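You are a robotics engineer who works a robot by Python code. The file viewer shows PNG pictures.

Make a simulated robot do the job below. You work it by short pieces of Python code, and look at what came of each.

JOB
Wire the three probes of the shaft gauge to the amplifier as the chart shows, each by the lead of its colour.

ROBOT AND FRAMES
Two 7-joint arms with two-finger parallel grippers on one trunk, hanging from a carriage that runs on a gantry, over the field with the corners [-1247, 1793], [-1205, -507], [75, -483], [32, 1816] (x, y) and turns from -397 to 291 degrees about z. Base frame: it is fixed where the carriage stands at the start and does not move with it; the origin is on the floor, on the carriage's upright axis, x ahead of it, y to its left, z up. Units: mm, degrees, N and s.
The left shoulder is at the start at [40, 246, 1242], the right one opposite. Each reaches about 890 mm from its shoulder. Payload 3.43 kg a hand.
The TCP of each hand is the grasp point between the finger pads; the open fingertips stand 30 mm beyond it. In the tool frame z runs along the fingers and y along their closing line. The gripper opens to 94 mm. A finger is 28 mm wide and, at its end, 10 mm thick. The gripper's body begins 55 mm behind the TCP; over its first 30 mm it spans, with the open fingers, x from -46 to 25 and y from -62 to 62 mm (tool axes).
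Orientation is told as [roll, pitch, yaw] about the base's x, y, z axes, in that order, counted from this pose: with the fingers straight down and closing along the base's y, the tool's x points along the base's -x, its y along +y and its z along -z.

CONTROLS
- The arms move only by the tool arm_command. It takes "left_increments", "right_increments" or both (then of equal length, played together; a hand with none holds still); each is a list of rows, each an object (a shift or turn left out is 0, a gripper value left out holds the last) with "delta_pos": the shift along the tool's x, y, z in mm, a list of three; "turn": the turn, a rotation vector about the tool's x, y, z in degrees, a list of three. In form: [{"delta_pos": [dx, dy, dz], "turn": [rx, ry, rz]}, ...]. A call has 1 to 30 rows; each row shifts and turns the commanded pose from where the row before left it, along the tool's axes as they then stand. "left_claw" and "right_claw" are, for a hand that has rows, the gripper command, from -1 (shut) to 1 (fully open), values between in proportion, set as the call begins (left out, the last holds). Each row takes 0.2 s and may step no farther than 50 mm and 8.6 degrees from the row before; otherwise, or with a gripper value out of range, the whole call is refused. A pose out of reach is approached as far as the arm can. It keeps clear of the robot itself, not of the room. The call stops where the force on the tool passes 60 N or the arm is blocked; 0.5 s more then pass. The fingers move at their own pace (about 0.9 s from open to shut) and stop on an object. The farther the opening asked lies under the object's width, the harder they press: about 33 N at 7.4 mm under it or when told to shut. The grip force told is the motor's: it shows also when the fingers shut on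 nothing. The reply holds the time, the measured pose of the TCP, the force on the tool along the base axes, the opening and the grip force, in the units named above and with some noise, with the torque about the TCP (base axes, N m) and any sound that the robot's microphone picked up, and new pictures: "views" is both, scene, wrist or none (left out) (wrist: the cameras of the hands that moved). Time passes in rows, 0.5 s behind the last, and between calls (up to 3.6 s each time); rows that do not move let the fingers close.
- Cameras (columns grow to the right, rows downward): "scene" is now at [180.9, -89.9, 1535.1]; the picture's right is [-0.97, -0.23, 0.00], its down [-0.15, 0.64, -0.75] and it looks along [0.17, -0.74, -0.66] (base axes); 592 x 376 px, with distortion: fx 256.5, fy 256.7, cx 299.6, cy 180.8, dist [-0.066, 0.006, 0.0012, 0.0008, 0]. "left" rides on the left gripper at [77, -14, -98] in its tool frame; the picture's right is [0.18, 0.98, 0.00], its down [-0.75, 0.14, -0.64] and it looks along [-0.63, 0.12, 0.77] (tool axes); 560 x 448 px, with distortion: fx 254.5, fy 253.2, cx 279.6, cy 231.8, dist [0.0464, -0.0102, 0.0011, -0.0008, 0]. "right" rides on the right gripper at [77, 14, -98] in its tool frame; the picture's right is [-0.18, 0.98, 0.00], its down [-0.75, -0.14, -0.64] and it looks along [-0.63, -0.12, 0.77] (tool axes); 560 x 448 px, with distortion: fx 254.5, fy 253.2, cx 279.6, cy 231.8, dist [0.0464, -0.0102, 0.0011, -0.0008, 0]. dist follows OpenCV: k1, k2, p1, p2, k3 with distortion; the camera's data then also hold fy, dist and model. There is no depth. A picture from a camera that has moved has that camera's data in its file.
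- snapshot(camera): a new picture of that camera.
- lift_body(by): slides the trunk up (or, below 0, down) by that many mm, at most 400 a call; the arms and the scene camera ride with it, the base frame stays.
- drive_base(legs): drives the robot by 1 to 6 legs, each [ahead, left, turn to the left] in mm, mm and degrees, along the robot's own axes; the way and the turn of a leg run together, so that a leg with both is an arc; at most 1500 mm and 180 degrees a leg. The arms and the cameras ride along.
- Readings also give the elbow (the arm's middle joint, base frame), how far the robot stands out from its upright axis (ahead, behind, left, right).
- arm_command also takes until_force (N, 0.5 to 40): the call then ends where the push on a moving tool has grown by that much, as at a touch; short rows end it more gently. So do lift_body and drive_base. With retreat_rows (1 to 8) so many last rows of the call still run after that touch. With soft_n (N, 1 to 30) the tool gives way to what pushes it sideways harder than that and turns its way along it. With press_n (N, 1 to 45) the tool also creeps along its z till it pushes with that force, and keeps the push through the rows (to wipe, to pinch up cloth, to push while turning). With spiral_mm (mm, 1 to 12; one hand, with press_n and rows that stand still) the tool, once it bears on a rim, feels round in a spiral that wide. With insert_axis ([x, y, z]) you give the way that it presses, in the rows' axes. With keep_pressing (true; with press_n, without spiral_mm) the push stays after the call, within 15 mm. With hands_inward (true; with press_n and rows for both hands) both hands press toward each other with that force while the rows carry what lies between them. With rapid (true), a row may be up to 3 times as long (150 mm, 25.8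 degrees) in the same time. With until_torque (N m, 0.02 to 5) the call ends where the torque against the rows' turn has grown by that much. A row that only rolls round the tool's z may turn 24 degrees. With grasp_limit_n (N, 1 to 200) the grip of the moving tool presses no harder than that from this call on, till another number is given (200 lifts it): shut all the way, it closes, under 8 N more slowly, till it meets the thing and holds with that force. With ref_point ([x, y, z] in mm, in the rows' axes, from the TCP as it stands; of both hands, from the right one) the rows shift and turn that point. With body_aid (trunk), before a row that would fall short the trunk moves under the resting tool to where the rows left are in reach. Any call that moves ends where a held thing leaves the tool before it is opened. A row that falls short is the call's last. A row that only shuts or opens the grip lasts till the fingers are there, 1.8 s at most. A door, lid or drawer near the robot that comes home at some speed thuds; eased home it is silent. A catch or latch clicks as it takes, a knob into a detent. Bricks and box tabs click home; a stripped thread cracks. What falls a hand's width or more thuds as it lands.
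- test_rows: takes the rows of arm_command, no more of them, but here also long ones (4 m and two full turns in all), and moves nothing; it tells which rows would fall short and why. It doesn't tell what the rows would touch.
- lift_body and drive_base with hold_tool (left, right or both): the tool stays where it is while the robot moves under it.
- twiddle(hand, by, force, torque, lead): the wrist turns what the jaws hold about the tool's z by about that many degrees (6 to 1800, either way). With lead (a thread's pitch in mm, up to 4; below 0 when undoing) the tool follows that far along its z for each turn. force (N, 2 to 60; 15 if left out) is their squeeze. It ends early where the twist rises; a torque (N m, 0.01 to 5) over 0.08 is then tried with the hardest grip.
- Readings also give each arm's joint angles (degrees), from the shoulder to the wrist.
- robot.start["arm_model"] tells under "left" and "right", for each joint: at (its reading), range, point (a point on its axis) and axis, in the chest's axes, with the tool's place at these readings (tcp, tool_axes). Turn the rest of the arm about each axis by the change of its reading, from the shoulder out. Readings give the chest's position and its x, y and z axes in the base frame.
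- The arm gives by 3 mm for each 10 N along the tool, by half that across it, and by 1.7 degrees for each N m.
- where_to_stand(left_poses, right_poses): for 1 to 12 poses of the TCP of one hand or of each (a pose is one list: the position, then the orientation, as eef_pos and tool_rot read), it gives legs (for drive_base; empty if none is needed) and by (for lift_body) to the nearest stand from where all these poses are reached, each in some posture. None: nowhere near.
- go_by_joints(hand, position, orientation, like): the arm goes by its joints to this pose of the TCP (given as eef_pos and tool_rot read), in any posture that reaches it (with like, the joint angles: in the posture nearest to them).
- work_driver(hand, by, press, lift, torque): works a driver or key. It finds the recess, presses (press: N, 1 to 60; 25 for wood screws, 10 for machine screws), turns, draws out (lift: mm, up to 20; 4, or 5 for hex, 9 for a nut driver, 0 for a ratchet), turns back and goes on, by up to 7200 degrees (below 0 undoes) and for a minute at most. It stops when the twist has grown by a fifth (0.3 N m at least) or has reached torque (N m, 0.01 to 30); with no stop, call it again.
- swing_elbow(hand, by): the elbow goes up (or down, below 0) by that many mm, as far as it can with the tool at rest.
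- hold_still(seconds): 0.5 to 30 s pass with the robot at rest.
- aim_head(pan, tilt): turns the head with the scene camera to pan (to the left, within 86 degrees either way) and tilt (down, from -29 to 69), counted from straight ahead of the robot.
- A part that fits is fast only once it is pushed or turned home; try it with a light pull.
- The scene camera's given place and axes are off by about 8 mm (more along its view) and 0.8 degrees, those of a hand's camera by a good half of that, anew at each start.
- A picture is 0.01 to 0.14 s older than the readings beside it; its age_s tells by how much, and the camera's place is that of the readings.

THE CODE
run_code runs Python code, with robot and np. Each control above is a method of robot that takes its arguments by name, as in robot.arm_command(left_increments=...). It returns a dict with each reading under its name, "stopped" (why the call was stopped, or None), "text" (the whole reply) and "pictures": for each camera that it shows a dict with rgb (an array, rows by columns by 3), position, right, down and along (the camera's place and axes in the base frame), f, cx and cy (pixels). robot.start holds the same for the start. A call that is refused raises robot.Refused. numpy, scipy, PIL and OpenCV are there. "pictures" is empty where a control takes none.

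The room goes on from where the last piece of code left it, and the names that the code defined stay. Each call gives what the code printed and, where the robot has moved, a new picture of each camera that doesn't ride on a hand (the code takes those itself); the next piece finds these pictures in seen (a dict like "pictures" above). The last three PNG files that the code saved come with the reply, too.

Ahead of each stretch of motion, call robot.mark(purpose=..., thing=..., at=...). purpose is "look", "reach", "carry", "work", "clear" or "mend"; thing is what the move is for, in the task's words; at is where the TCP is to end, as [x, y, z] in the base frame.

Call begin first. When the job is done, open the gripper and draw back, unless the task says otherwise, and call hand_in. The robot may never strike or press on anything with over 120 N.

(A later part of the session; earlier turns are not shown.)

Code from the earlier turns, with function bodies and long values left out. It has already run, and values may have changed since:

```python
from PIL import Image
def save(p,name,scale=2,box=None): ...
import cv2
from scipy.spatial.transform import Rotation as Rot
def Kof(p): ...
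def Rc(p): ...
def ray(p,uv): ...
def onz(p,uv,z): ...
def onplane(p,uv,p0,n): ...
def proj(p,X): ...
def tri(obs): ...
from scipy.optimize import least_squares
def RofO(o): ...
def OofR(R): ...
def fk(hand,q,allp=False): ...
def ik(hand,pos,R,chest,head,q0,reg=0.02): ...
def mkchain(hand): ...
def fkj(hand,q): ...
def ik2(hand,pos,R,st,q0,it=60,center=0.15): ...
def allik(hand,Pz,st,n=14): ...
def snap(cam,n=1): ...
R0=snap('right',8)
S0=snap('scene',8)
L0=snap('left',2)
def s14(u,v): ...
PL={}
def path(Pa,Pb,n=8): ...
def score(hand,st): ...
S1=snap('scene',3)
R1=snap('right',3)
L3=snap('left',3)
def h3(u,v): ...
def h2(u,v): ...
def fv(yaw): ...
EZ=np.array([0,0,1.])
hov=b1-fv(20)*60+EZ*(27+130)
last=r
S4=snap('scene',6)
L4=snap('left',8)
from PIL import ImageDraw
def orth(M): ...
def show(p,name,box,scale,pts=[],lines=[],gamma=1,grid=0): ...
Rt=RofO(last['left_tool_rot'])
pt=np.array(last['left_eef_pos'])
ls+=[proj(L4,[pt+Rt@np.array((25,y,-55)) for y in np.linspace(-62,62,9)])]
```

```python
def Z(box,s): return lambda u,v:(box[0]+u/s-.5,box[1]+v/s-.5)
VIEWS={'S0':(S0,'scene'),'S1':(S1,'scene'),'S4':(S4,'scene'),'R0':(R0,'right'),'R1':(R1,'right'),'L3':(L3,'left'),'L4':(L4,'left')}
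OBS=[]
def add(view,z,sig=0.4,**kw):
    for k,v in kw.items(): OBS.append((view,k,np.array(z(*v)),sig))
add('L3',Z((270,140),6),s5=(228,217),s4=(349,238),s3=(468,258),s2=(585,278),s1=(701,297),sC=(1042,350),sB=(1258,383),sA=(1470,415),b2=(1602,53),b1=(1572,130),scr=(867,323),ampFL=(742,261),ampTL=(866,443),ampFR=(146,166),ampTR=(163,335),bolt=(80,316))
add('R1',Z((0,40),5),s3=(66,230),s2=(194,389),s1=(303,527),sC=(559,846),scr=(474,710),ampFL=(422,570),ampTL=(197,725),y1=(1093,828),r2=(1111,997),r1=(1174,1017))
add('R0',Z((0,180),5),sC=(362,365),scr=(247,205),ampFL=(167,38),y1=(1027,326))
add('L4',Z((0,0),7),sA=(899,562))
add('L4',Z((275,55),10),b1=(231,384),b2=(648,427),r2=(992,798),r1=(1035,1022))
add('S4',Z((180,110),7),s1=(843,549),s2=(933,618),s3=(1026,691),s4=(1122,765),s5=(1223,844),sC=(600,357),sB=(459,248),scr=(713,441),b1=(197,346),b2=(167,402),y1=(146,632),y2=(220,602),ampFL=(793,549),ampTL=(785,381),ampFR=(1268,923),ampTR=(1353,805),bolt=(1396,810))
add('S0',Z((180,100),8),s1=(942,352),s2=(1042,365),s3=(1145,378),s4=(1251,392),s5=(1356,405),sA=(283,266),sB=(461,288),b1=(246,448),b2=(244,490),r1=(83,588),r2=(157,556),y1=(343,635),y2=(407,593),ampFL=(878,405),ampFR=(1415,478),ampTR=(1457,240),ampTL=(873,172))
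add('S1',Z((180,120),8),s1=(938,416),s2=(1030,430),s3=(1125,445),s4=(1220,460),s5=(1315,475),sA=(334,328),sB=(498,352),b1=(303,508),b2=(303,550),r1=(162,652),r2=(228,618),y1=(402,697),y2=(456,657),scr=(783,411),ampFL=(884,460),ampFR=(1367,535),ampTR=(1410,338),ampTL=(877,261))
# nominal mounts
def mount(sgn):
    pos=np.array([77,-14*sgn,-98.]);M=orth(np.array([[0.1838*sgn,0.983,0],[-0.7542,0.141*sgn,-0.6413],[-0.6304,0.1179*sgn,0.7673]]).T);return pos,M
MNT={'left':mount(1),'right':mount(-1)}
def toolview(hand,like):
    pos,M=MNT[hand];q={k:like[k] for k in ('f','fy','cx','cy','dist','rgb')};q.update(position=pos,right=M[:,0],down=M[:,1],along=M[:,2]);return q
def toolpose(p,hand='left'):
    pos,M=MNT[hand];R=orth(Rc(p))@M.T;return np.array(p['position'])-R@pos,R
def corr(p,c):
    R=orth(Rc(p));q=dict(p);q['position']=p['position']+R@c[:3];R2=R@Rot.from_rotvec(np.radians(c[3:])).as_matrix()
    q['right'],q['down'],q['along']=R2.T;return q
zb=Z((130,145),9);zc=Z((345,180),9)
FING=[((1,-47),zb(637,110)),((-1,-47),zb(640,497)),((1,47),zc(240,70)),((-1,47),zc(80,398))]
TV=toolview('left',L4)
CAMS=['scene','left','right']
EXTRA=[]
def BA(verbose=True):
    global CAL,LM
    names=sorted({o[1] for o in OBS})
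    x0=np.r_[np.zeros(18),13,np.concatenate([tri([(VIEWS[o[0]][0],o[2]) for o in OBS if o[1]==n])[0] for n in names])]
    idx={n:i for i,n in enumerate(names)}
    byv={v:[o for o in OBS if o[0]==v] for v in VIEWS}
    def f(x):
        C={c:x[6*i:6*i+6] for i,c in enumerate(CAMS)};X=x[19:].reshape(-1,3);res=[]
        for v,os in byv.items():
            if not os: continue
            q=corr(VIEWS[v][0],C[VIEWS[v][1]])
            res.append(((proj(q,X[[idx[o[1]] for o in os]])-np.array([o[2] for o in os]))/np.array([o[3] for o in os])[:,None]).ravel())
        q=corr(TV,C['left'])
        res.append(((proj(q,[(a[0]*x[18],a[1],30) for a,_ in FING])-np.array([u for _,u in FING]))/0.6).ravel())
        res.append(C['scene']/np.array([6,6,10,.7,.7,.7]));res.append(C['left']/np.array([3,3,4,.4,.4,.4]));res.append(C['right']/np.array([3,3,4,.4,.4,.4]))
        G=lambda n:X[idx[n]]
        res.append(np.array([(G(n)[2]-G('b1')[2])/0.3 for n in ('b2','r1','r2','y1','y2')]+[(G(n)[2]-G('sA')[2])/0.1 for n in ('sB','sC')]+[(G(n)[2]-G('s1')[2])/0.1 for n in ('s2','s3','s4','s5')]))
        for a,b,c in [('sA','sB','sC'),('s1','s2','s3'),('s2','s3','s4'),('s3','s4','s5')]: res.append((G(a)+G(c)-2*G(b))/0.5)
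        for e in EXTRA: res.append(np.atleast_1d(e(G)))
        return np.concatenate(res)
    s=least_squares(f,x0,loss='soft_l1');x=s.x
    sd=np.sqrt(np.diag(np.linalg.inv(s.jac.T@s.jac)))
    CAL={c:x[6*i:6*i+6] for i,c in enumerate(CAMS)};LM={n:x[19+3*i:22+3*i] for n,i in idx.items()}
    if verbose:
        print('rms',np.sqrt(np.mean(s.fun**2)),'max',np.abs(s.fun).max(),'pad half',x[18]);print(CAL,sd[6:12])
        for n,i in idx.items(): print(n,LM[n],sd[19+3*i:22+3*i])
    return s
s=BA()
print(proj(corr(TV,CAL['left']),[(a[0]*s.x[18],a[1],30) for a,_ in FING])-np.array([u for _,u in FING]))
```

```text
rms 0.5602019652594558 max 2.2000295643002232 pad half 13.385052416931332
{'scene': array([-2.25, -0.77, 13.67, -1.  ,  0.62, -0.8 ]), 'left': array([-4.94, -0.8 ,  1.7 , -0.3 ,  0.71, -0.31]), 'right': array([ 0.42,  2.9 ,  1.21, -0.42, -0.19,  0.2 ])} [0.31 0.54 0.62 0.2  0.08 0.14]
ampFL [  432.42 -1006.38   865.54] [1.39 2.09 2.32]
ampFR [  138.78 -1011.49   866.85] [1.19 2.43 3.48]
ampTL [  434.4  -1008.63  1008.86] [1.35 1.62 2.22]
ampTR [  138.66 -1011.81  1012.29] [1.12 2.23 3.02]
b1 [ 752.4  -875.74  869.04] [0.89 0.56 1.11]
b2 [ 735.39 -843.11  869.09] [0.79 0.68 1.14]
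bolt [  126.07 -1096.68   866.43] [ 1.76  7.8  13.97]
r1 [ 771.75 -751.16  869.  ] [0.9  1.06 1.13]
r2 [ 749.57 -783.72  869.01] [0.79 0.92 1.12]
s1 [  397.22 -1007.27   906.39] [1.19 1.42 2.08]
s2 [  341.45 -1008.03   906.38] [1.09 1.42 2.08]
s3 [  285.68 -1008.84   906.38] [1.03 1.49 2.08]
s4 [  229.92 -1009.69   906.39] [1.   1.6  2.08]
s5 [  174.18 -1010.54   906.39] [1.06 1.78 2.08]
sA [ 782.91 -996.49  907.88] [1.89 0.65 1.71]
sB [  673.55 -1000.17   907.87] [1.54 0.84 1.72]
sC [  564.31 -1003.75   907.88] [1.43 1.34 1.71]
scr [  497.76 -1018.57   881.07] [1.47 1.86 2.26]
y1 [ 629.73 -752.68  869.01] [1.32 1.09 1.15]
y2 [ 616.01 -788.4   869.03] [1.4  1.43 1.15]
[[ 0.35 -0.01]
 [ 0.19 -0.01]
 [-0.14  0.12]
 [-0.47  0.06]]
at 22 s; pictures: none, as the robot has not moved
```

```python
from scipy import ndimage as ndi
def CL(p): return corr(p,CAL['left'])
def CS(p): return corr(p,CAL['scene'])
def colsig(rgb,col):
    a=np.asarray(rgb,float);r_,g_,b_=a[...,0],a[...,1],a[...,2]
    return {'b':b_-(r_+g_)/2,'r':r_-(g_+b_)/2,'y':(r_+g_)/2-b_}[col]
def cylpts(c,ax,r,l,n=48):
    ax=ax/np.linalg.norm(ax);u=np.cross(ax,[0.01,0.02,1]);u/=np.linalg.norm(u);v=np.cross(ax,u);t=np.linspace(0,2*np.pi,n)
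    ring=r*(np.outer(np.cos(t),u)+np.outer(np.sin(t),v));return np.r_[c+ax*l/2+ring,c-ax*l/2+ring]
def blob(p,col,uv,opn,rad=45,U=6):
    x0=max(int(uv[0])-rad,0);y0=max(int(uv[1])-rad,0)
    sg=colsig(p['rgb'],col)[y0:int(uv[1])+rad,x0:int(uv[0])+rad]
    sg=cv2.resize(sg,None,fx=U,fy=U,interpolation=cv2.INTER_CUBIC)
    bg=np.median(sg[sg<25]);mx=cv2.dilate(sg,cv2.getStructuringElement(cv2.MORPH_ELLIPSE,(4*U+1,4*U+1)))
    m=((sg-bg>0.5*(mx-bg))&(sg-bg>22)).astype(np.uint8)
    k=int(opn*U)|1;ker=cv2.getStructuringElement(cv2.MORPH_ELLIPSE,(k,k))
    mo=cv2.morphologyEx(m,cv2.MORPH_OPEN,ker);lab,n=ndi.label(mo)
    cs=np.array(ndi.center_of_mass(mo,lab,range(1,n+1)))[:,::-1]/U+[x0,y0]
    i=np.argmin(np.linalg.norm(cs-uv,axis=1))+1
    mm=cv2.dilate((lab==i).astype(np.uint8),cv2.getStructuringElement(cv2.MORPH_ELLIPSE,(k//2|1,k//2|1)))&m
    cn=max(cv2.findContours(mm,cv2.RETR_EXTERNAL,cv2.CHAIN_APPROX_NONE)[0],key=len)
    return (cv2.convexHull(cn)[:,0]+.5)/U-.5+[x0,y0]
DIRS=np.array([[np.cos(t),np.sin(t)] for t in np.linspace(0,2*np.pi,72,endpoint=False)])
def sup(P): return (P@DIRS.T).max(0)
def fitplug(p,col,c0,yaw0,z,r=None,l=None,freez=False):
    dist=np.linalg.norm(c0-p['position']);H=blob(p,col,proj(p,c0)[0],opn=7.5*255/dist);sH=sup(H)
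    def un(x): return np.array([x[0],x[1],x[5] if freez else z]),fv(x[2]),(r or x[3]),(l or x[4])
    s=least_squares(lambda x:sup(proj(p,cylpts(*un(x))))-sH,[c0[0],c0[1],yaw0,7.5,30,z],loss='soft_l1',f_scale=0.3)
    c,ax,rr,ll=un(s.x);P=proj(p,cylpts(c,ax,rr,ll))
    return dict(c=c,yaw=s.x[2],r=rr,l=ll,rms=np.sqrt(np.mean(s.fun**2)),lines=[P[:48],P[48:]],H=H)
p4=CL(L4);ls=[];FP={}
for k in ('b1','b2','r1','r2'):
    F=fitplug(p4,k[0],LM[k],PL[k][1],869);FP[k]=F;ls+=F['lines'];print(k,{a:np.round(b,2) for a,b in F.items() if a not in('lines','H')})
z10=Z((275,55),10)
for k,tip,boot in (('r2',(762,850),(1247,735)),('r1',(822,1062),(1260,972))):
    F=FP[k];print(k,'pin',(onz(p4,z10(*tip),869)-F['c'])@fv(F['yaw'])-F['l']/2,'boot',(onz(p4,z10(*boot),869)-F['c'])@fv(F['yaw'])+F['l']/2)
show(L4,'a.png',(275,55,415,180),8,lines=ls)
```

```text
b1 {'c': array([ 753.95, -874.91,  869.  ]), 'yaw': np.float64(27.9), 'r': np.float64(7.66), 'l': np.float64(22.16), 'rms': np.float64(0.57)}
b2 {'c': array([ 736.84, -842.36,  869.  ]), 'yaw': np.float64(28.49), 'r': np.float64(7.55), 'l': np.float64(22.33), 'rms': np.float64(0.55)}
r1 {'c': array([ 771.84, -751.47,  869.  ]), 'yaw': np.float64(-33.27), 'r': np.float64(6.64), 'l': np.float64(26.86), 'rms': np.float64(0.22)}
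r2 {'c': array([ 749.98, -783.55,  869.  ]), 'yaw': np.float64(-33.89), 'r': np.float64(6.81), 'l': np.float64(27.04), 'rms': np.float64(0.24)}
r2 pin 9.16905476472177 boot -10.188463612698767
r1 pin 9.830642585756086 boot -10.188823992038431
at 22 s; pictures: a.png
```

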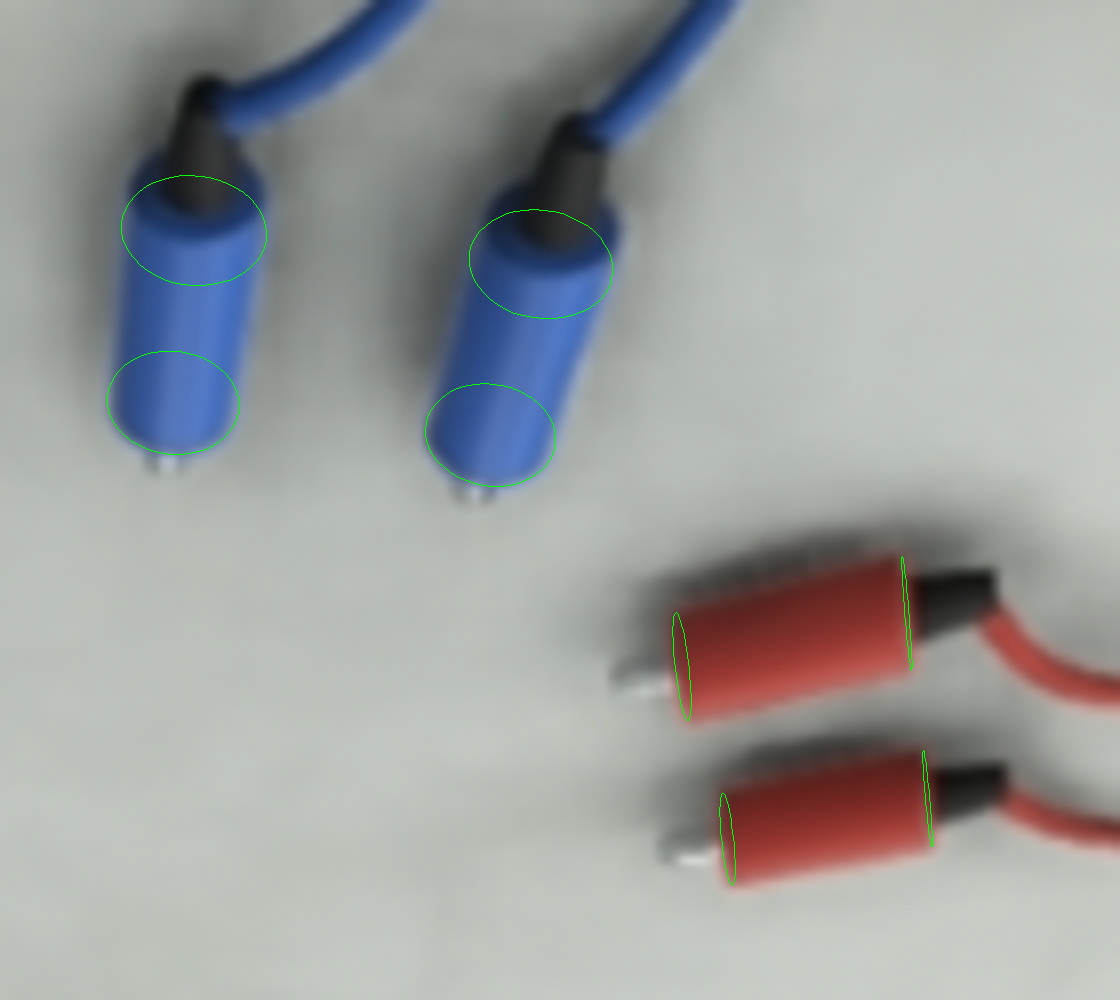

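```python
from scipy.spatial.transform import Slerp
from scipy.interpolate import BSpline
TH=22.;RP=6.7;LP=26.5
def claw(w): return w/47-1
def cur():
    return toolpose(robot.snapshot(camera='left')['pictures']['left'])
def rows_from(p0,R0_,poses):
    rows=[];p,R=p0,R0_
    for q,Q in poses:
        rows.append({'delta_pos':(R.T@(q-p)).tolist(),'turn':np.degrees(Rot.from_matrix(R.T@Q).as_rotvec()).tolist()});p,R=q,Q
    return rows
def plan(p0,R0_,ctrl,vmax=40,wmax=7.5,nmin=3):
    # B-spline through control poses [x,y,z,roll,pitch,yaw], eased in and out
    C=np.array([np.r_[p0,OofR(R0_)]]+[np.array(c,float) for c in ctrl]);n=len(C);k=min(2,n-1)
    t=np.r_[np.zeros(k),np.linspace(0,1,n-k+1),np.ones(k)];P=BSpline(t,C,k)(np.linspace(0,1,400))
    d=np.diff(P,axis=0);ds=np.hypot(np.linalg.norm(d[:,:3],axis=1)/vmax,np.linalg.norm(d[:,3:],axis=1)/wmax);S=np.r_[0,np.cumsum(ds)]
    N=nmin
    while True:
        w=np.array([min(1,(i+.7)/2.7,(N-i-.5)/3.0) for i in range(N)])
        if w.sum()>=S[-1]:break
        N+=1
    s=np.cumsum(w)/w.sum()*S[-1]
    Q=np.array([np.interp(s,S,P[:,j]) for j in range(6)]).T
    return [(q[:3],RofO(q[3:])) for q in Q]
def brief(r):
    ex=[l for l in r['text'].split('\n') if not l.startswith(('t:','left_','right_','trunk','robot x','stands','chest','head pan'))]
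    print('t',r['t'],'stop',r['stopped'],'pos',r['left_eef_pos'],'rot',r['left_tool_rot'],'F',r['left_force'],'T',r['left_torque'],'w',r['left_grip_width'],r['left_finger_force'],'q',r['left_joint angles'],'elb',r['left_elbow'],'chest',r['chest position'][2],ex)
def move(ctrl,width=None,test=False,vmax=40,wmax=7.5,nmin=3,**kw):
    global last
    p0,R0_=cur();rows=rows_from(p0,R0_,plan(p0,R0_,ctrl,vmax,wmax,nmin))
    if test:
        t=robot.test_rows(left_increments=rows);print(len(rows),t['text']);return t
    if width is not None: kw['left_claw']=claw(width)
    last=robot.arm_command(left_increments=rows,**kw);brief(last)
    p,R=cur();print('  at',p,OofR(R),'err',p-np.array(ctrl[-1][:3]));return last
def grasp_pose(c,yaw,up=0,back=0): return np.r_[c-(13+back)*fv(yaw)+(27.4+up)*EZ,0,-TH,yaw]
c=FP['b1']['c']-fv(28)*1.7;yaw=28
G=grasp_pose(c,yaw,up=28,back=4);print(G)
ctrl=[grasp_pose(c,yaw,up=70,back=12),G]
t=move(ctrl,test=True);print(t)
```

```text
[ 737.44 -883.69  924.4     0.    -22.     28.  ]
6 every row is in reach
{'stopped': None, 'text': 'every row is in reach', 'every row is in reach': '', 'pictures': {}}
at 22 s; pictures: scene
```

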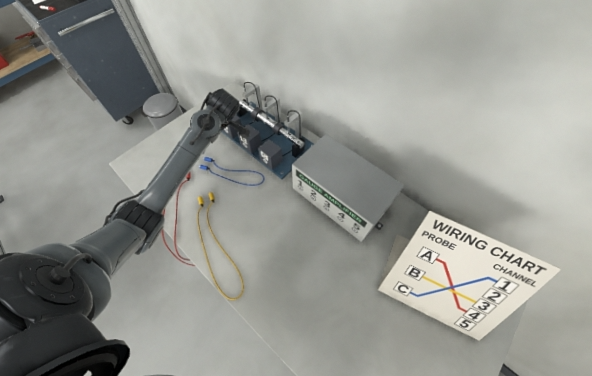

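```python
robot.mark(purpose='reach',thing='first plug of the blue lead',at=grasp_pose(c,yaw)[:3].tolist())
r=move(ctrl,width=27)
L5=snap('left',6)
p5=CL(L5);P=proj(p5,cylpts(c,fv(yaw),RP,LP))
save(L5,'a.png',2);show(L5,'b.png',(230,110,410,260),6,lines=[P[:48],P[48:]],gamma=0.8)
```

```text
t 23.2 stop None pos [735.1, -884.7, 924.8] rot [-0.1, -21.8, 28.1] F [-0.2, 0.9, 0.0] T [-0.01, -0.02, 0.01] w 27.0 0.0 q [15.0, 30.2, 19.5, 64.0, -1.2, -89.6, 90.3] elb [490.0, -606.8, 1127.4] chest 1401.0 ["left joints allow a turn about the tool's z of: [360.0, -250.0]"]
  at [ 735.27 -885.21  925.22] [ -0.02 -21.76  28.08] err [-2.17 -1.52  0.82]
at 23 s; pictures: scene, a.png, b.png
```

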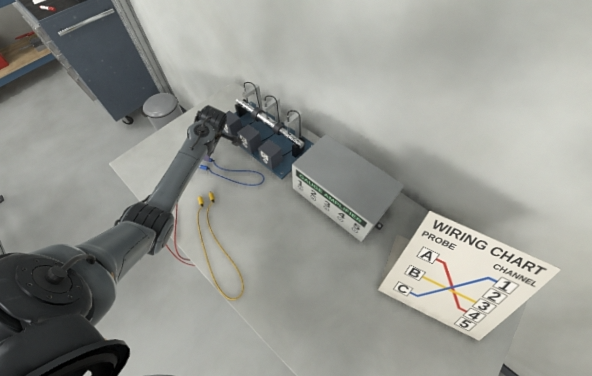

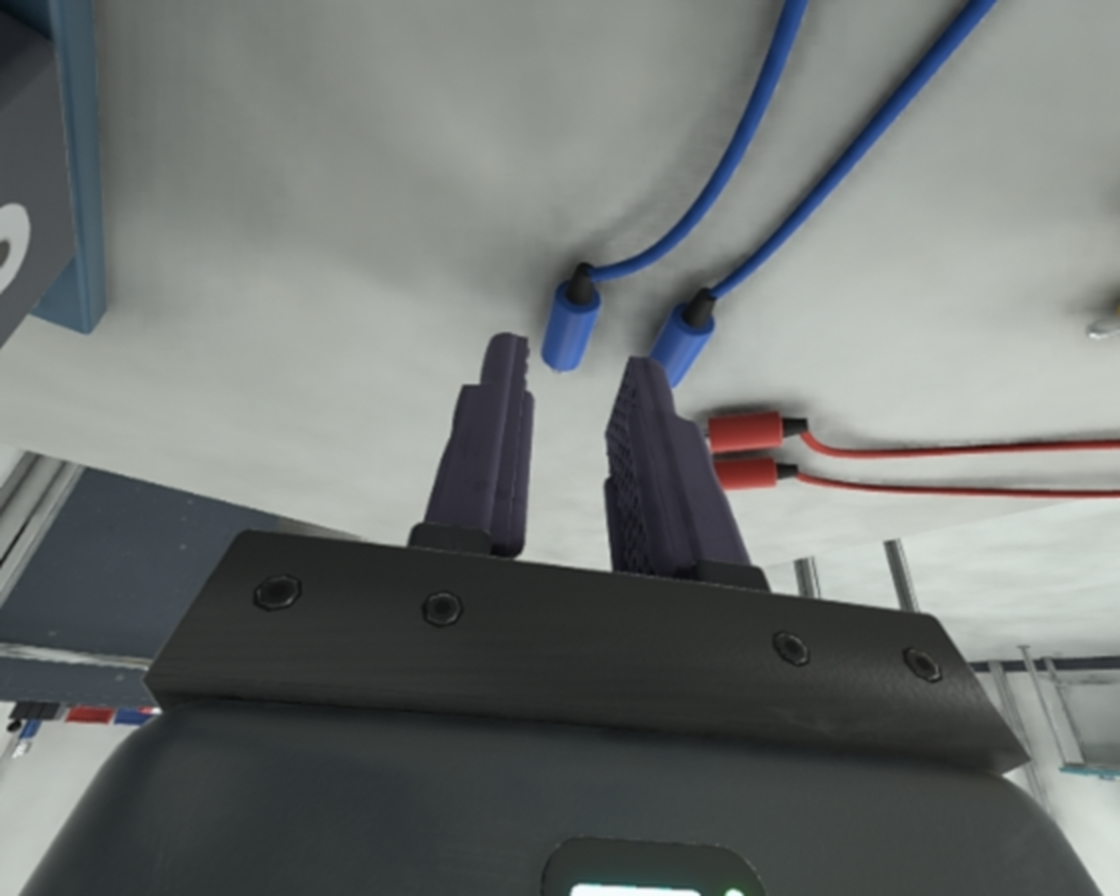

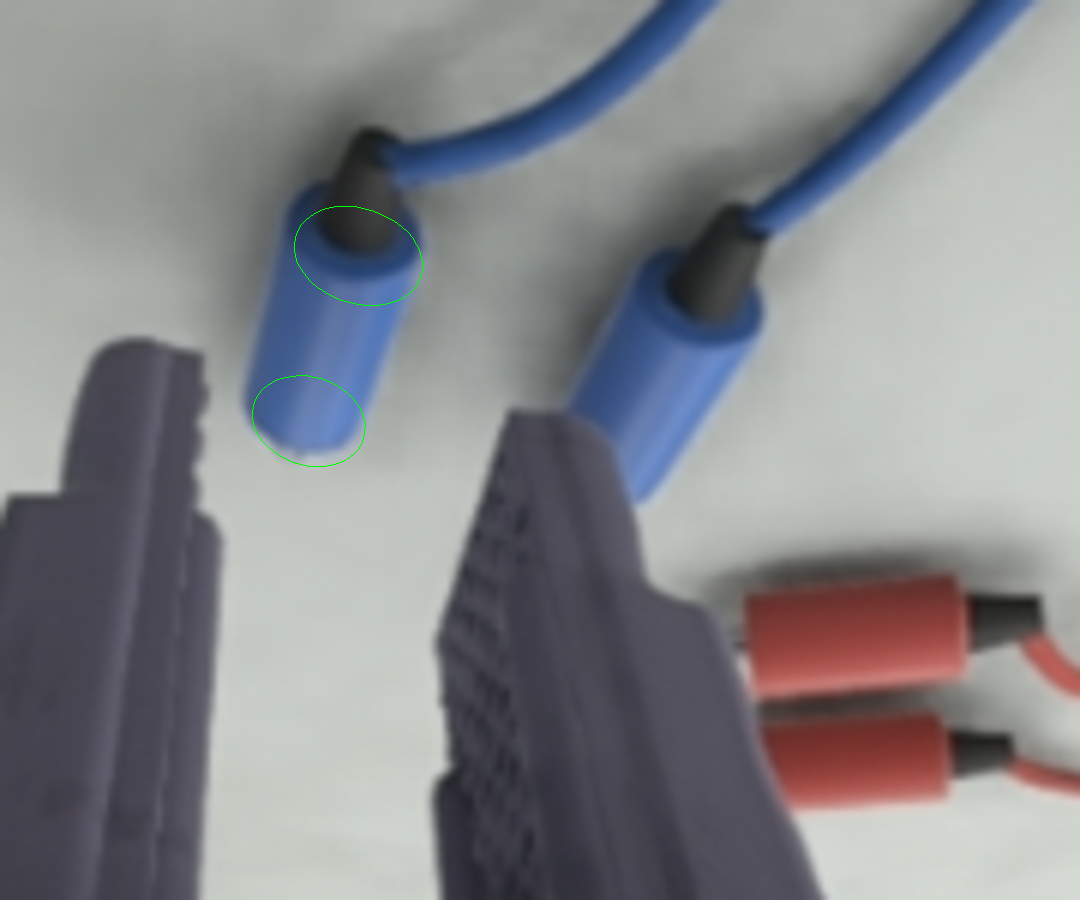

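```python
def axv(yaw,pitch=0): return fv(yaw)*np.cos(np.radians(pitch))+EZ*np.sin(np.radians(pitch))
def edge_model(p,c,ax,r,l):
    o=p['position']-c;w=o-(o@ax)*ax;D=np.linalg.norm(w);w/=D;u=np.cross(ax,w);a0=np.arccos(r/D)
    pt=lambda s,a:c+np.outer(s,ax)+r*(np.outer(np.cos(a),w)+np.outer(np.sin(a),u))
    s=np.linspace(-.38,.38,8)*l;a=np.linspace(-.75,.75,9)*a0;one=np.ones(9)
    S_=np.r_[s,s,one*l/2,-one*l/2];A_=np.r_[np.full(8,a0),np.full(8,-a0),a,a]
    dS=np.r_[np.ones(16),np.zeros(18)]*.1;dA=np.r_[np.zeros(16),np.ones(18)]*.01
    P=proj(p,pt(S_,A_));T=proj(p,pt(S_+dS,A_+dA))-P;T/=np.linalg.norm(T,axis=1)[:,None]
    return P,np.c_[-T[:,1],T[:,0]]
def find_edges(p,P,N,w):
    ts=np.arange(-w-.5,w+.51,.1);X=P[:,None]+N[:,None]*ts[None,:,None]
    if '_sp' not in p: p['_sp']=[ndi.spline_filter(np.asarray(p['rgb'],float)[...,k]) for k in range(3)]
    V=np.stack([ndi.map_coordinates(p['_sp'][k],[X[...,1],X[...,0]],prefilter=False,mode='nearest') for k in range(3)],-1)
    g=np.linalg.norm(V[:,10:]-V[:,:-10],axis=2);i=g.argmax(1)
    return P+N*ts[5:-5][i][:,None],(i>0)&(i<g.shape[1]-1)
def efit(ps,x0,free,ws=(3,2,1.3,1.3),masks=None):
    # x = cx,cy,cz,yaw,pitch,r,l
    x=np.array(x0,float)
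    for w in ws:
        E=[]
        for j,p in enumerate(ps):
            P,N=edge_model(p,x[:3],axv(x[3],x[4]),x[5],x[6]);Q,ok=find_edges(p,P,N,w)
            if masks is not None and masks[j] is not None: ok&=masks[j]
            E.append((Q,N,ok))
        def f(y):
            z=x.copy();z[free]=y
            return np.concatenate([(((edge_model(p,z[:3],axv(z[3],z[4]),z[5],z[6])[0]-Q)*N).sum(1))[ok] for p,(Q,N,ok) in zip(ps,E)])
        s=least_squares(f,x[free],loss='soft_l1',f_scale=0.25);x[free]=s.x
    return x,np.sqrt(np.mean(s.fun**2)),len(s.fun)
def cl(p,x): P=proj(p,cylpts(x[:3],axv(x[3],x[4]),x[5],x[6]));return [P[:48],P[48:]]
L5=snap('left',8);p5=CL(L5);print(toolpose(L5)[0],OofR(toolpose(L5)[1]))
ls=[];XP={}
for k,yw in (('b1',28),('r2',-34)):
    x0=np.r_[LM[k]-[0,0,1],yw,0,RP,LP]
    x,e,n=efit([p4,p5],x0,[0,1,2,3,5,6]);print(k,x,e,n);ls+=cl(p5,x);XP[k]=x
    for p in (p4,p5): print('   ',*efit([p],x,[0,1,3]))
show(L5,'b.png',(230,110,410,260),6,lines=ls,gamma=0.8)
```

```text
[ 735.27 -885.21  925.22] [ -0.02 -21.76  28.08]
b1 [ 759.18 -871.83  859.34   27.88    0.      7.4    29.54] 0.4145100282329856 67
    [ 759.74 -871.76  859.34   28.32    0.      7.4    29.54] 0.267593072433162 33
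    [ 758.82 -871.94  859.34   28.19    0.      7.4    29.54] 0.28703965679094345 34
r2 [ 752.14 -780.48  865.03  -37.53    0.      7.51   28.38] 0.4962313448784041 60
    [ 752.93 -779.52  865.03  -33.59    0.      7.51   28.38] 0.4153577203661121 34
    [ 751.73 -780.78  865.03  -37.82    0.      7.51   28.38] 0.42599113879470435 34
at 23 s; pictures: b.png
```

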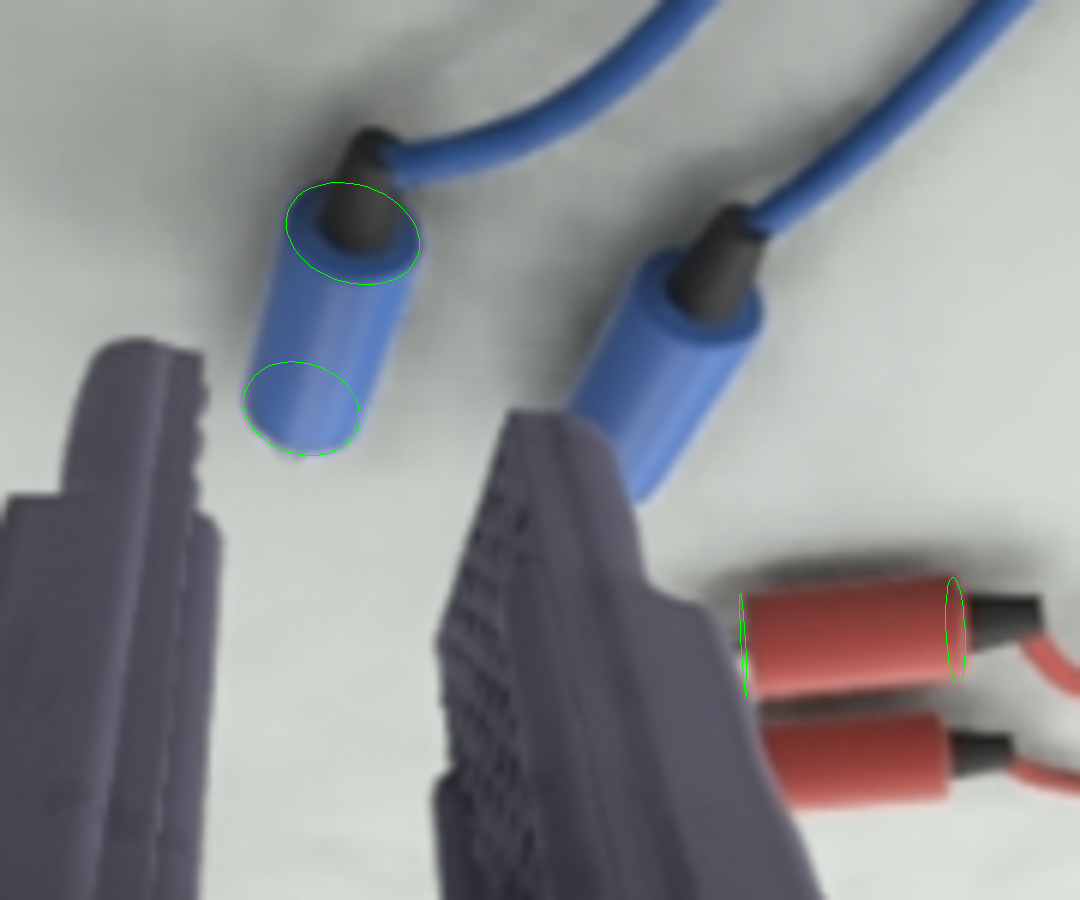

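```python
VIEWS['L5']=(L5,'left')
OBS=[o for o in OBS if not (o[0] in('L4','L5') and o[1] in('b1','r2'))]
for v,p in (('L4',p4),('L5',p5)):
    for k in ('b1','r2'):
        x,e,n=efit([p],XP[k],[0,1,3,5,6]);u=proj(p,x[:3])[0];print(v,k,x,e,u);OBS.append((v,k,u,0.2))
s=BA()
show(L5,'a.png',(0,70,120,250),6,gamma=0.8);show(L4,'b.png',(0,50,220,250),5,gamma=0.8)
```

```text
L4 b1 [ 759.82 -871.72  859.34   28.34    0.      7.32   29.03] 0.2015795554543988 [297.48  92.74]
L4 r2 [ 752.88 -779.59  865.03  -32.88    0.      7.1    28.3 ] 0.27535014966350796 [373.8  134.76]
L5 b1 [ 758.75 -871.98  859.34   28.16    0.      7.48   29.71] 0.2649715744369132 [284.03 163.55]
L5 r2 [ 751.71 -780.78  865.03  -37.53    0.      7.59   28.33] 0.42650967599099604 [370.95 215.53]
rms 0.7126917684126028 max 3.7858662791472852 pad half 13.452557061061151
{'scene': array([-3.71, -1.35, 12.25, -1.22,  0.65, -0.73]), 'left': array([-4.38,  0.38,  0.71,  0.07,  0.55, -0.22]), 'right': array([ 2.01,  1.57,  1.55, -0.38, -0.07,  0.25])} [0.57 0.44 1.08 0.16 0.1  0.11]
ampFL [  432.49 -1004.77   861.84] [1.42 2.21 2.51]
ampFR [  137.64 -1009.67   862.83] [1.2  2.23 3.42]
ampTL [  434.95 -1008.15  1004.67] [1.37 1.65 2.21]
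ampTR [  137.8  -1010.96  1008.5 ] [1.13 2.17 3.1 ]
b1 [ 753.83 -875.22  865.21] [0.92 0.59 0.95]
b2 [ 736.7  -841.39  865.31] [0.91 0.68 1.  ]
bolt [  124.48 -1095.55   861.5 ] [ 1.82  8.29 14.99]
r1 [ 773.5  -748.48  865.25] [0.93 0.98 0.99]
r2 [ 751.35 -780.8   865.21] [0.83 0.93 0.94]
s1 [  397.35 -1006.08   902.14] [1.21 1.37 2.12]
s2 [  341.37 -1006.81   902.14] [1.1  1.33 2.12]
s3 [  285.36 -1007.57   902.14] [1.04 1.36 2.12]
s4 [  229.37 -1008.36   902.14] [1.01 1.42 2.12]
s5 [  173.38 -1009.13   902.14] [1.09 1.58 2.12]
sA [ 786.4  -998.33  903.34] [1.96 0.73 1.77]
sB [  675.6  -1000.6    903.32] [1.54 0.94 1.78]
sC [  565.   -1002.84   903.34] [1.42 1.36 1.77]
scr [  498.04 -1017.19   877.18] [1.46 1.9  2.39]
y1 [ 631.07 -750.74  865.2 ] [1.38 1.12 0.99]
y2 [ 617.2  -786.63  865.22] [1.41 1.39 0.99]
at 23 s; pictures: a.png, b.png
```

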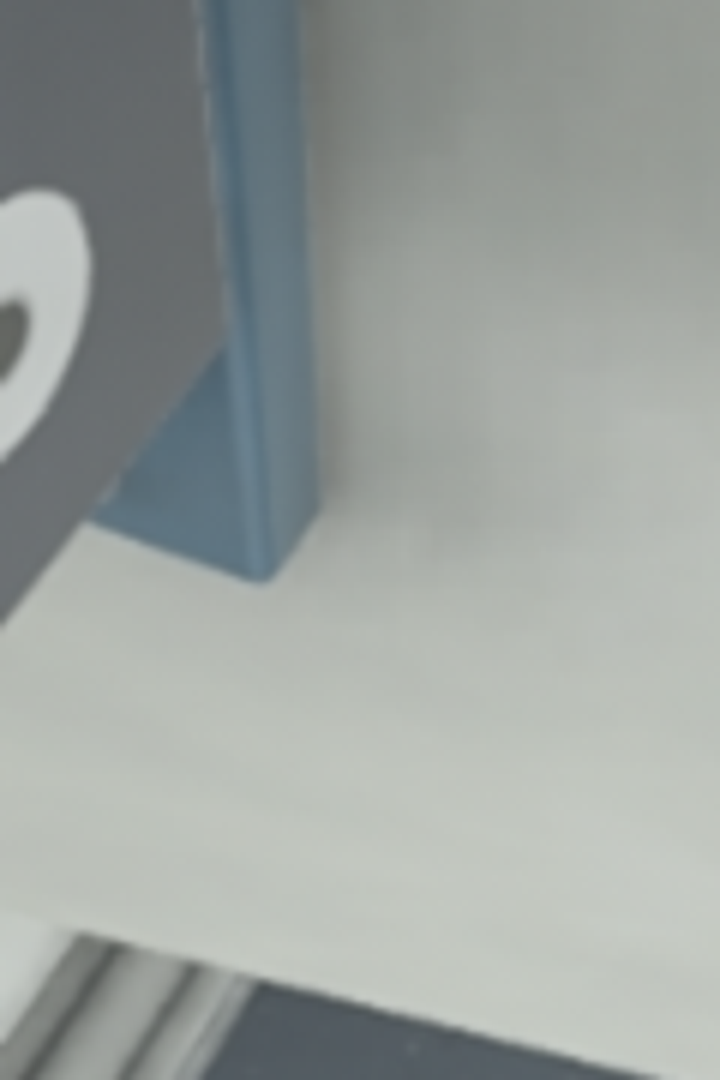

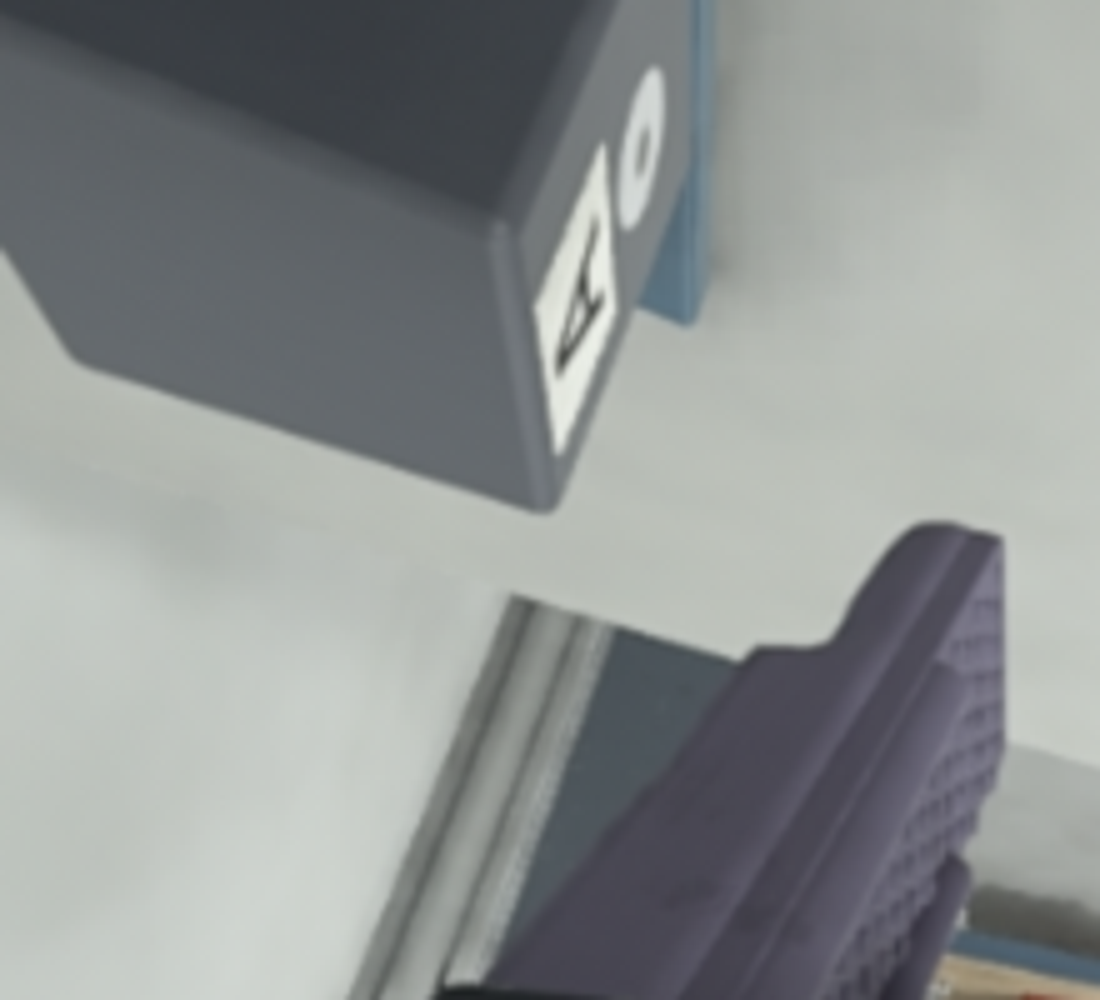

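```python
add('L5',Z((0,70),6),sA=(4,342),baseTL=(262,585));add('L4',Z((0,50),5),baseTL=(692,327))
add('L3',Z((270,140),6),sig=0.7,baseTL=(1572,402))
zf=Z((230,110),6);FING+= [((1,-13.5),zf(205,352)),((1,13.5),zf(510,408)),((-1,13.5),zf(436,645))]
add('L4',Z((275,55),10),r2boot=(1247,737),r1boot=(1260,972));add('L5',zf,r2boot=(1042,617),r1boot=(1013,750))
def pj(p,X):
    c=(np.atleast_2d(X)-p['position'])@Rc(p);x=c[:,0]/c[:,2];y=c[:,1]/c[:,2];k1,k2,p1,p2,k3=p['dist'];r2=x*x+y*y;g=1+k1*r2+k2*r2*r2
    return np.c_[p['f']*(x*g+2*p1*x*y+p2*(r2+2*x*x))+p['cx'],p['fy']*(y*g+p1*(r2+2*y*y)+2*p2*x*y)+p['cy']]
def BA(verbose=True,sp=0.4,sr=0.12):
    global CAL,LM,VC
    names=sorted({o[1] for o in OBS});vs=[v for v in VIEWS if any(o[0]==v for o in OBS)];nl=19+3*len(names)
    x0=np.r_[np.concatenate([CAL[c] for c in CAMS]),13,np.concatenate([LM[n] if n in LM else tri([(VIEWS[o[0]][0],o[2]) for o in OBS if o[1]==n])[0] for n in names]),np.zeros(6*len(vs))]
    idx={n:i for i,n in enumerate(names)}
    byv={v:[o for o in OBS if o[0]==v] for v in vs}
    byv={v:([idx[o[1]] for o in os],np.array([o[2] for o in os]),np.array([o[3] for o in os])[:,None]) for v,os in byv.items()}
    def f(x):
        C={c:x[6*i:6*i+6] for i,c in enumerate(CAMS)};X=x[19:nl].reshape(-1,3);V=x[nl:].reshape(-1,6);res=[]
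        for j,v in enumerate(vs):
            ii,uv,sg=byv[v];res.append(((pj(corr(VIEWS[v][0],C[VIEWS[v][1]]+V[j]),X[ii])-uv)/sg).ravel())
        res.append(((pj(corr(TV,C['left']),np.array([(a[0]*x[18],a[1],30) for a,_ in FING]))-np.array([u for _,u in FING]))/0.7).ravel())
        res.append(C['scene']/np.array([6,6,10,.7,.7,.7]));res.append(C['left']/np.array([3,3,4,.4,.4,.4]));res.append(C['right']/np.array([3,3,4,.4,.4,.4]))
        res.append((V/np.array([sp]*3+[sr]*3)).ravel())
        G=lambda n:X[idx[n]]
        res.append(np.array([(G(n)[2]-G('b1')[2])/0.3 for n in ('b2','r1','r2','y1','y2')]+[(G(n)[2]-G('sA')[2])/0.1 for n in ('sB','sC')]+[(G(n)[2]-G('s1')[2])/0.1 for n in ('s2','s3','s4','s5')]))
        for a,b,c in [('sA','sB','sC'),('s1','s2','s3'),('s2','s3','s4'),('s3','s4','s5')]: res.append((G(a)+G(c)-2*G(b))/0.5)
        for e in EXTRA: res.append(np.atleast_1d(e(G)))
        return np.concatenate(res)
    s=least_squares(f,x0,loss='soft_l1',f_scale=2,max_nfev=25);x=s.x
    sd=np.sqrt(np.diag(np.linalg.inv(s.jac.T@s.jac)))
    CAL={c:x[6*i:6*i+6] for i,c in enumerate(CAMS)};LM={n:x[19+3*i:22+3*i] for n,i in idx.items()};VC=dict(zip(vs,x[nl:].reshape(-1,6)))
    print('rms',np.sqrt(np.mean(s.fun**2)),'max',np.abs(s.fun).max(),'pad half',x[18]);print(CAL,sd[6:12])
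    if verbose:
        for n,i in idx.items():
            if verbose is True or n in verbose: print(n,LM[n],sd[19+3*i:22+3*i])
        for v in (vs if verbose is True else vs[-3:]): print(v,VC[v])
    return s
s=BA()
def CV(v): return corr(VIEWS[v][0],CAL[VIEWS[v][1]]+VC[v])
for v in ('L4','L5'): print(efit([CV(v)],np.r_[LM['b1'],28,0,7,28],[0,1,3,5,6]))
```

```text
rms 0.47583191399272085 max 1.7286159393306175 pad half 13.472405309044662
{'scene': array([ 3.1 ,  2.88, 15.28, -0.86,  0.32, -0.81]), 'left': array([-4.28, -0.54,  1.96, -0.15,  0.46, -0.24]), 'right': array([-0.12,  2.77,  0.88, -0.37, -0.02,  0.29])} [0.48 0.51 0.61 0.19 0.16 0.15]
ampFL [  433.15 -1007.21   861.96] [1.37 1.86 2.21]
ampFR [  138.81 -1012.22   863.72] [1.18 2.48 3.5 ]
ampTL [  434.51 -1008.87  1006.83] [1.39 1.6  1.99]
ampTR [  138.46 -1012.8   1009.15] [1.11 2.31 3.07]
b1 [ 752.88 -876.21  866.78] [0.83 0.63 0.93]
b2 [ 736.01 -843.08  866.82] [0.84 0.78 0.96]
baseTL [ 859.46 -997.41  875.1 ] [3.39 1.02 2.19]
bolt [  126.76 -1101.84   855.5 ] [ 1.87  8.33 14.72]
r1 [ 773.03 -750.98  866.7 ] [0.99 1.16 0.96]
r1boot [ 750.75 -741.96  869.3 ] [1.48 2.43 1.8 ]
r2 [ 750.87 -783.06  866.82] [0.82 1.   0.94]
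r2boot [ 729.39 -772.53  868.98] [1.2  2.   1.68]
s1 [  397.47 -1007.68   903.74] [1.25 1.45 1.98]
s2 [  341.59 -1008.47   903.73] [1.13 1.46 1.98]
s3 [  285.72 -1009.3    903.73] [1.06 1.54 1.98]
s4 [  229.91 -1010.17   903.74] [1.03 1.64 1.99]
s5 [  174.13 -1011.05   903.74] [1.08 1.82 1.99]
sA [ 784.83 -998.38  904.25] [1.64 0.75 1.22]
sB [  675.13 -1001.58   904.25] [1.41 0.89 1.23]
sC [  565.58 -1004.68   904.25] [1.39 1.28 1.23]
scr [  498.74 -1019.48   877.36] [1.52 1.8  2.2 ]
y1 [ 630.33 -752.    866.75] [1.21 1.13 0.98]
y2 [ 616.04 -788.04  866.78] [1.41 1.42 0.98]
S0 [ 0.04  0.02 -0.01 -0.02  0.03 -0.01]
S1 [ 0.02  0.03 -0.03 -0.05  0.03  0.02]
S4 [-0.05 -0.04  0.06  0.05 -0.05 -0.03]
R0 [ 0.03 -0.01  0.02 -0.    0.04  0.03]
R1 [-0.03  0.06 -0.01 -0.03 -0.04 -0.01]
L3 [ 0.08  0.   -0.05 -0.05  0.15 -0.07]
L4 [-0.07 -0.3  -0.45  0.14 -0.11  0.1 ]
L5 [ 0.01  0.27  0.26 -0.08  0.03 -0.03]
(array([ 752.89, -876.24,  866.78,   27.93,    0.  ,    7.02,   27.71]), np.float64(0.19949565488022092), 33)
(array([ 752.9 , -876.2 ,  866.78,   27.98,    0.  ,    7.04,   28.  ]), np.float64(0.26837977465116486), 34)
at 23 s; pictures: none, as the robot has not moved
```

```python
RP,LP=7.,28.;ZP=866.9
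print(toolpose(L4)[0]-hov)
def grasp_pose(c,yaw,up=0,back=0): return np.r_[c-(12.5+back)*fv(yaw)+(27.0+up)*EZ,0,-TH,yaw]
c=np.array([752.9,-876.2,ZP]);yaw=28
r=move([grasp_pose(c,yaw)],vmax=6,until_force=3)
L6=snap('left',6);p6=CL(L6)
x,e,n=efit([p6],np.r_[c,yaw,0,RP,LP],[0,1,3]);print(x,e,n)
show(L6,'b.png',(220,130,350,250),8,lines=cl(p6,np.r_[c,yaw,0,RP,LP]),gamma=0.8)
```

```text
[ 1.76 -0.23 -0.75]
t 25.4 stop None pos [742.3, -880.9, 893.4] rot [-0.1, -21.8, 28.1] F [0.5, 0.4, -1.0] T [0.02, -0.06, -0.02] w 27.0 0.1 q [16.2, 30.3, 18.3, 57.3, -0.5, -84.0, 90.3] elb [490.9, -611.2, 1135.4] chest 1401.0 ["left joints allow a turn about the tool's z of: [360.0, -240.0]"]
  at [ 742.36 -881.19  891.17] [ -0.06 -21.79  28.06] err [ 0.5   0.88 -2.73]
[ 753.97 -876.15  866.9    27.1     0.      7.     28.  ] 0.47976670464781196 29
at 25 s; pictures: scene, b.png
```

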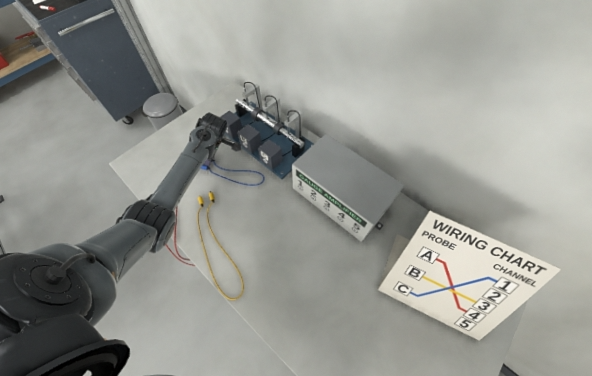

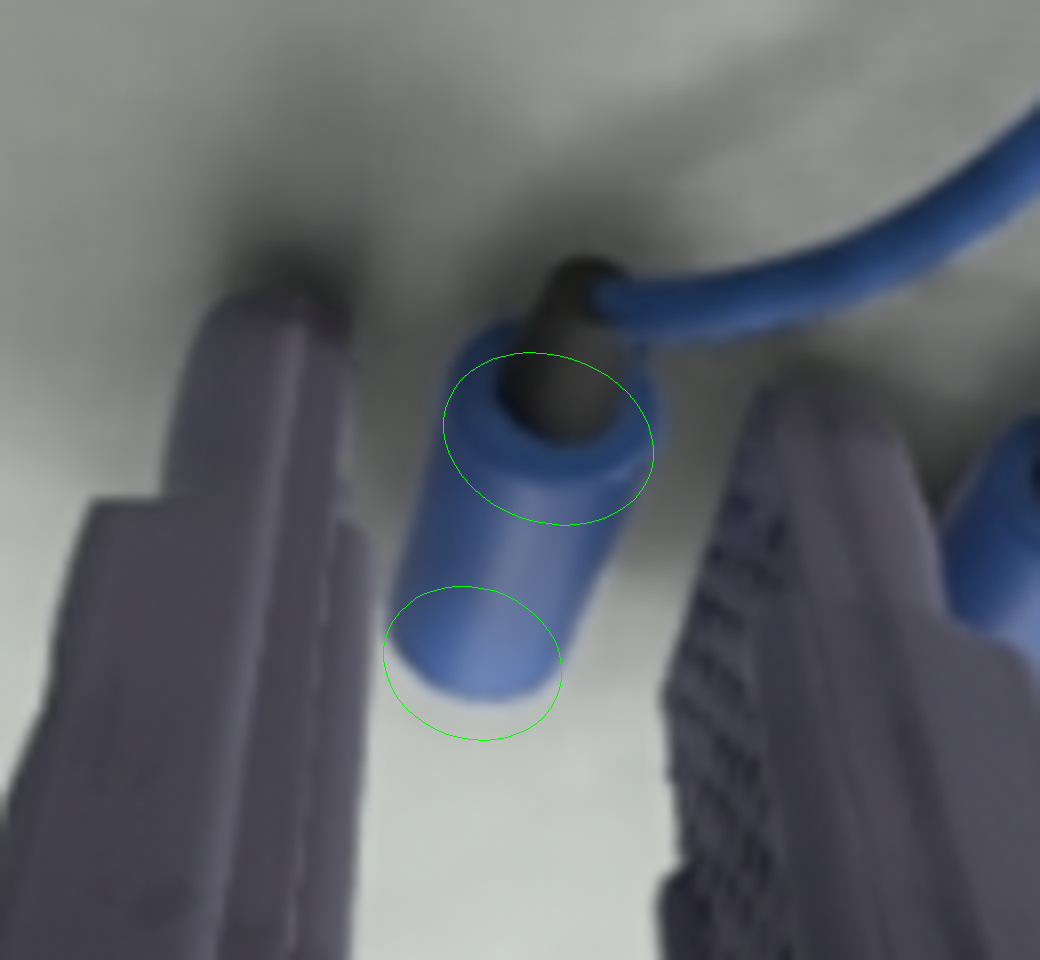

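```python
def view_at(p,pos,R):
    mp,M=MNT['left'];q={k:v for k,v in p.items() if k!='_sp'};q['position']=pos+R@mp;q['right'],q['down'],q['along']=(R@M).T;return q
RH=RofO([0,-TH,0])
def HV(p): return CL(view_at(p,np.zeros(3),RH))   # hand frame: x forward, y left, z up, origin TCP
h6=HV(L6)
x,e,n=efit([h6],[12.5,0,-27.3,0,0,RP,LP],[0,1,2,3]);print(x,e,n)
x2,e,n=efit([h6],[12.5,0,-27.3,0,0,RP,LP],[0,1,3]);print(x2,e,n)
print(cur()[0]);robot.test_rows(left_increments=[{'delta_pos':[0,0,-1]}]);print(cur()[0])
def fkworld(r):
    p_,R_,_,_=fkj('left',r['left_joint angles']);A=np.array(r['chest axes']).T
    return A@p_+r['chest position'],A@R_
print(fkworld(last)[0],OofR(orth(fkworld(last)[1])))
show(L6,'b.png',(220,130,350,250),8,lines=cl(h6,x),gamma=0.8)
```

```text
[ 11.51  -0.43 -27.28   0.91   0.     7.    28.  ] 0.36846050463771646 33
[ 11.54  -0.42 -27.3    0.9    0.     7.    28.  ] 0.37726040746740247 33
[ 742.36 -881.19  891.17]
[ 742.36 -881.19  891.17]
[ 742.24 -880.55  892.46] [  0.07 -21.82  28.03]
at 25 s; pictures: scene, b.png
```

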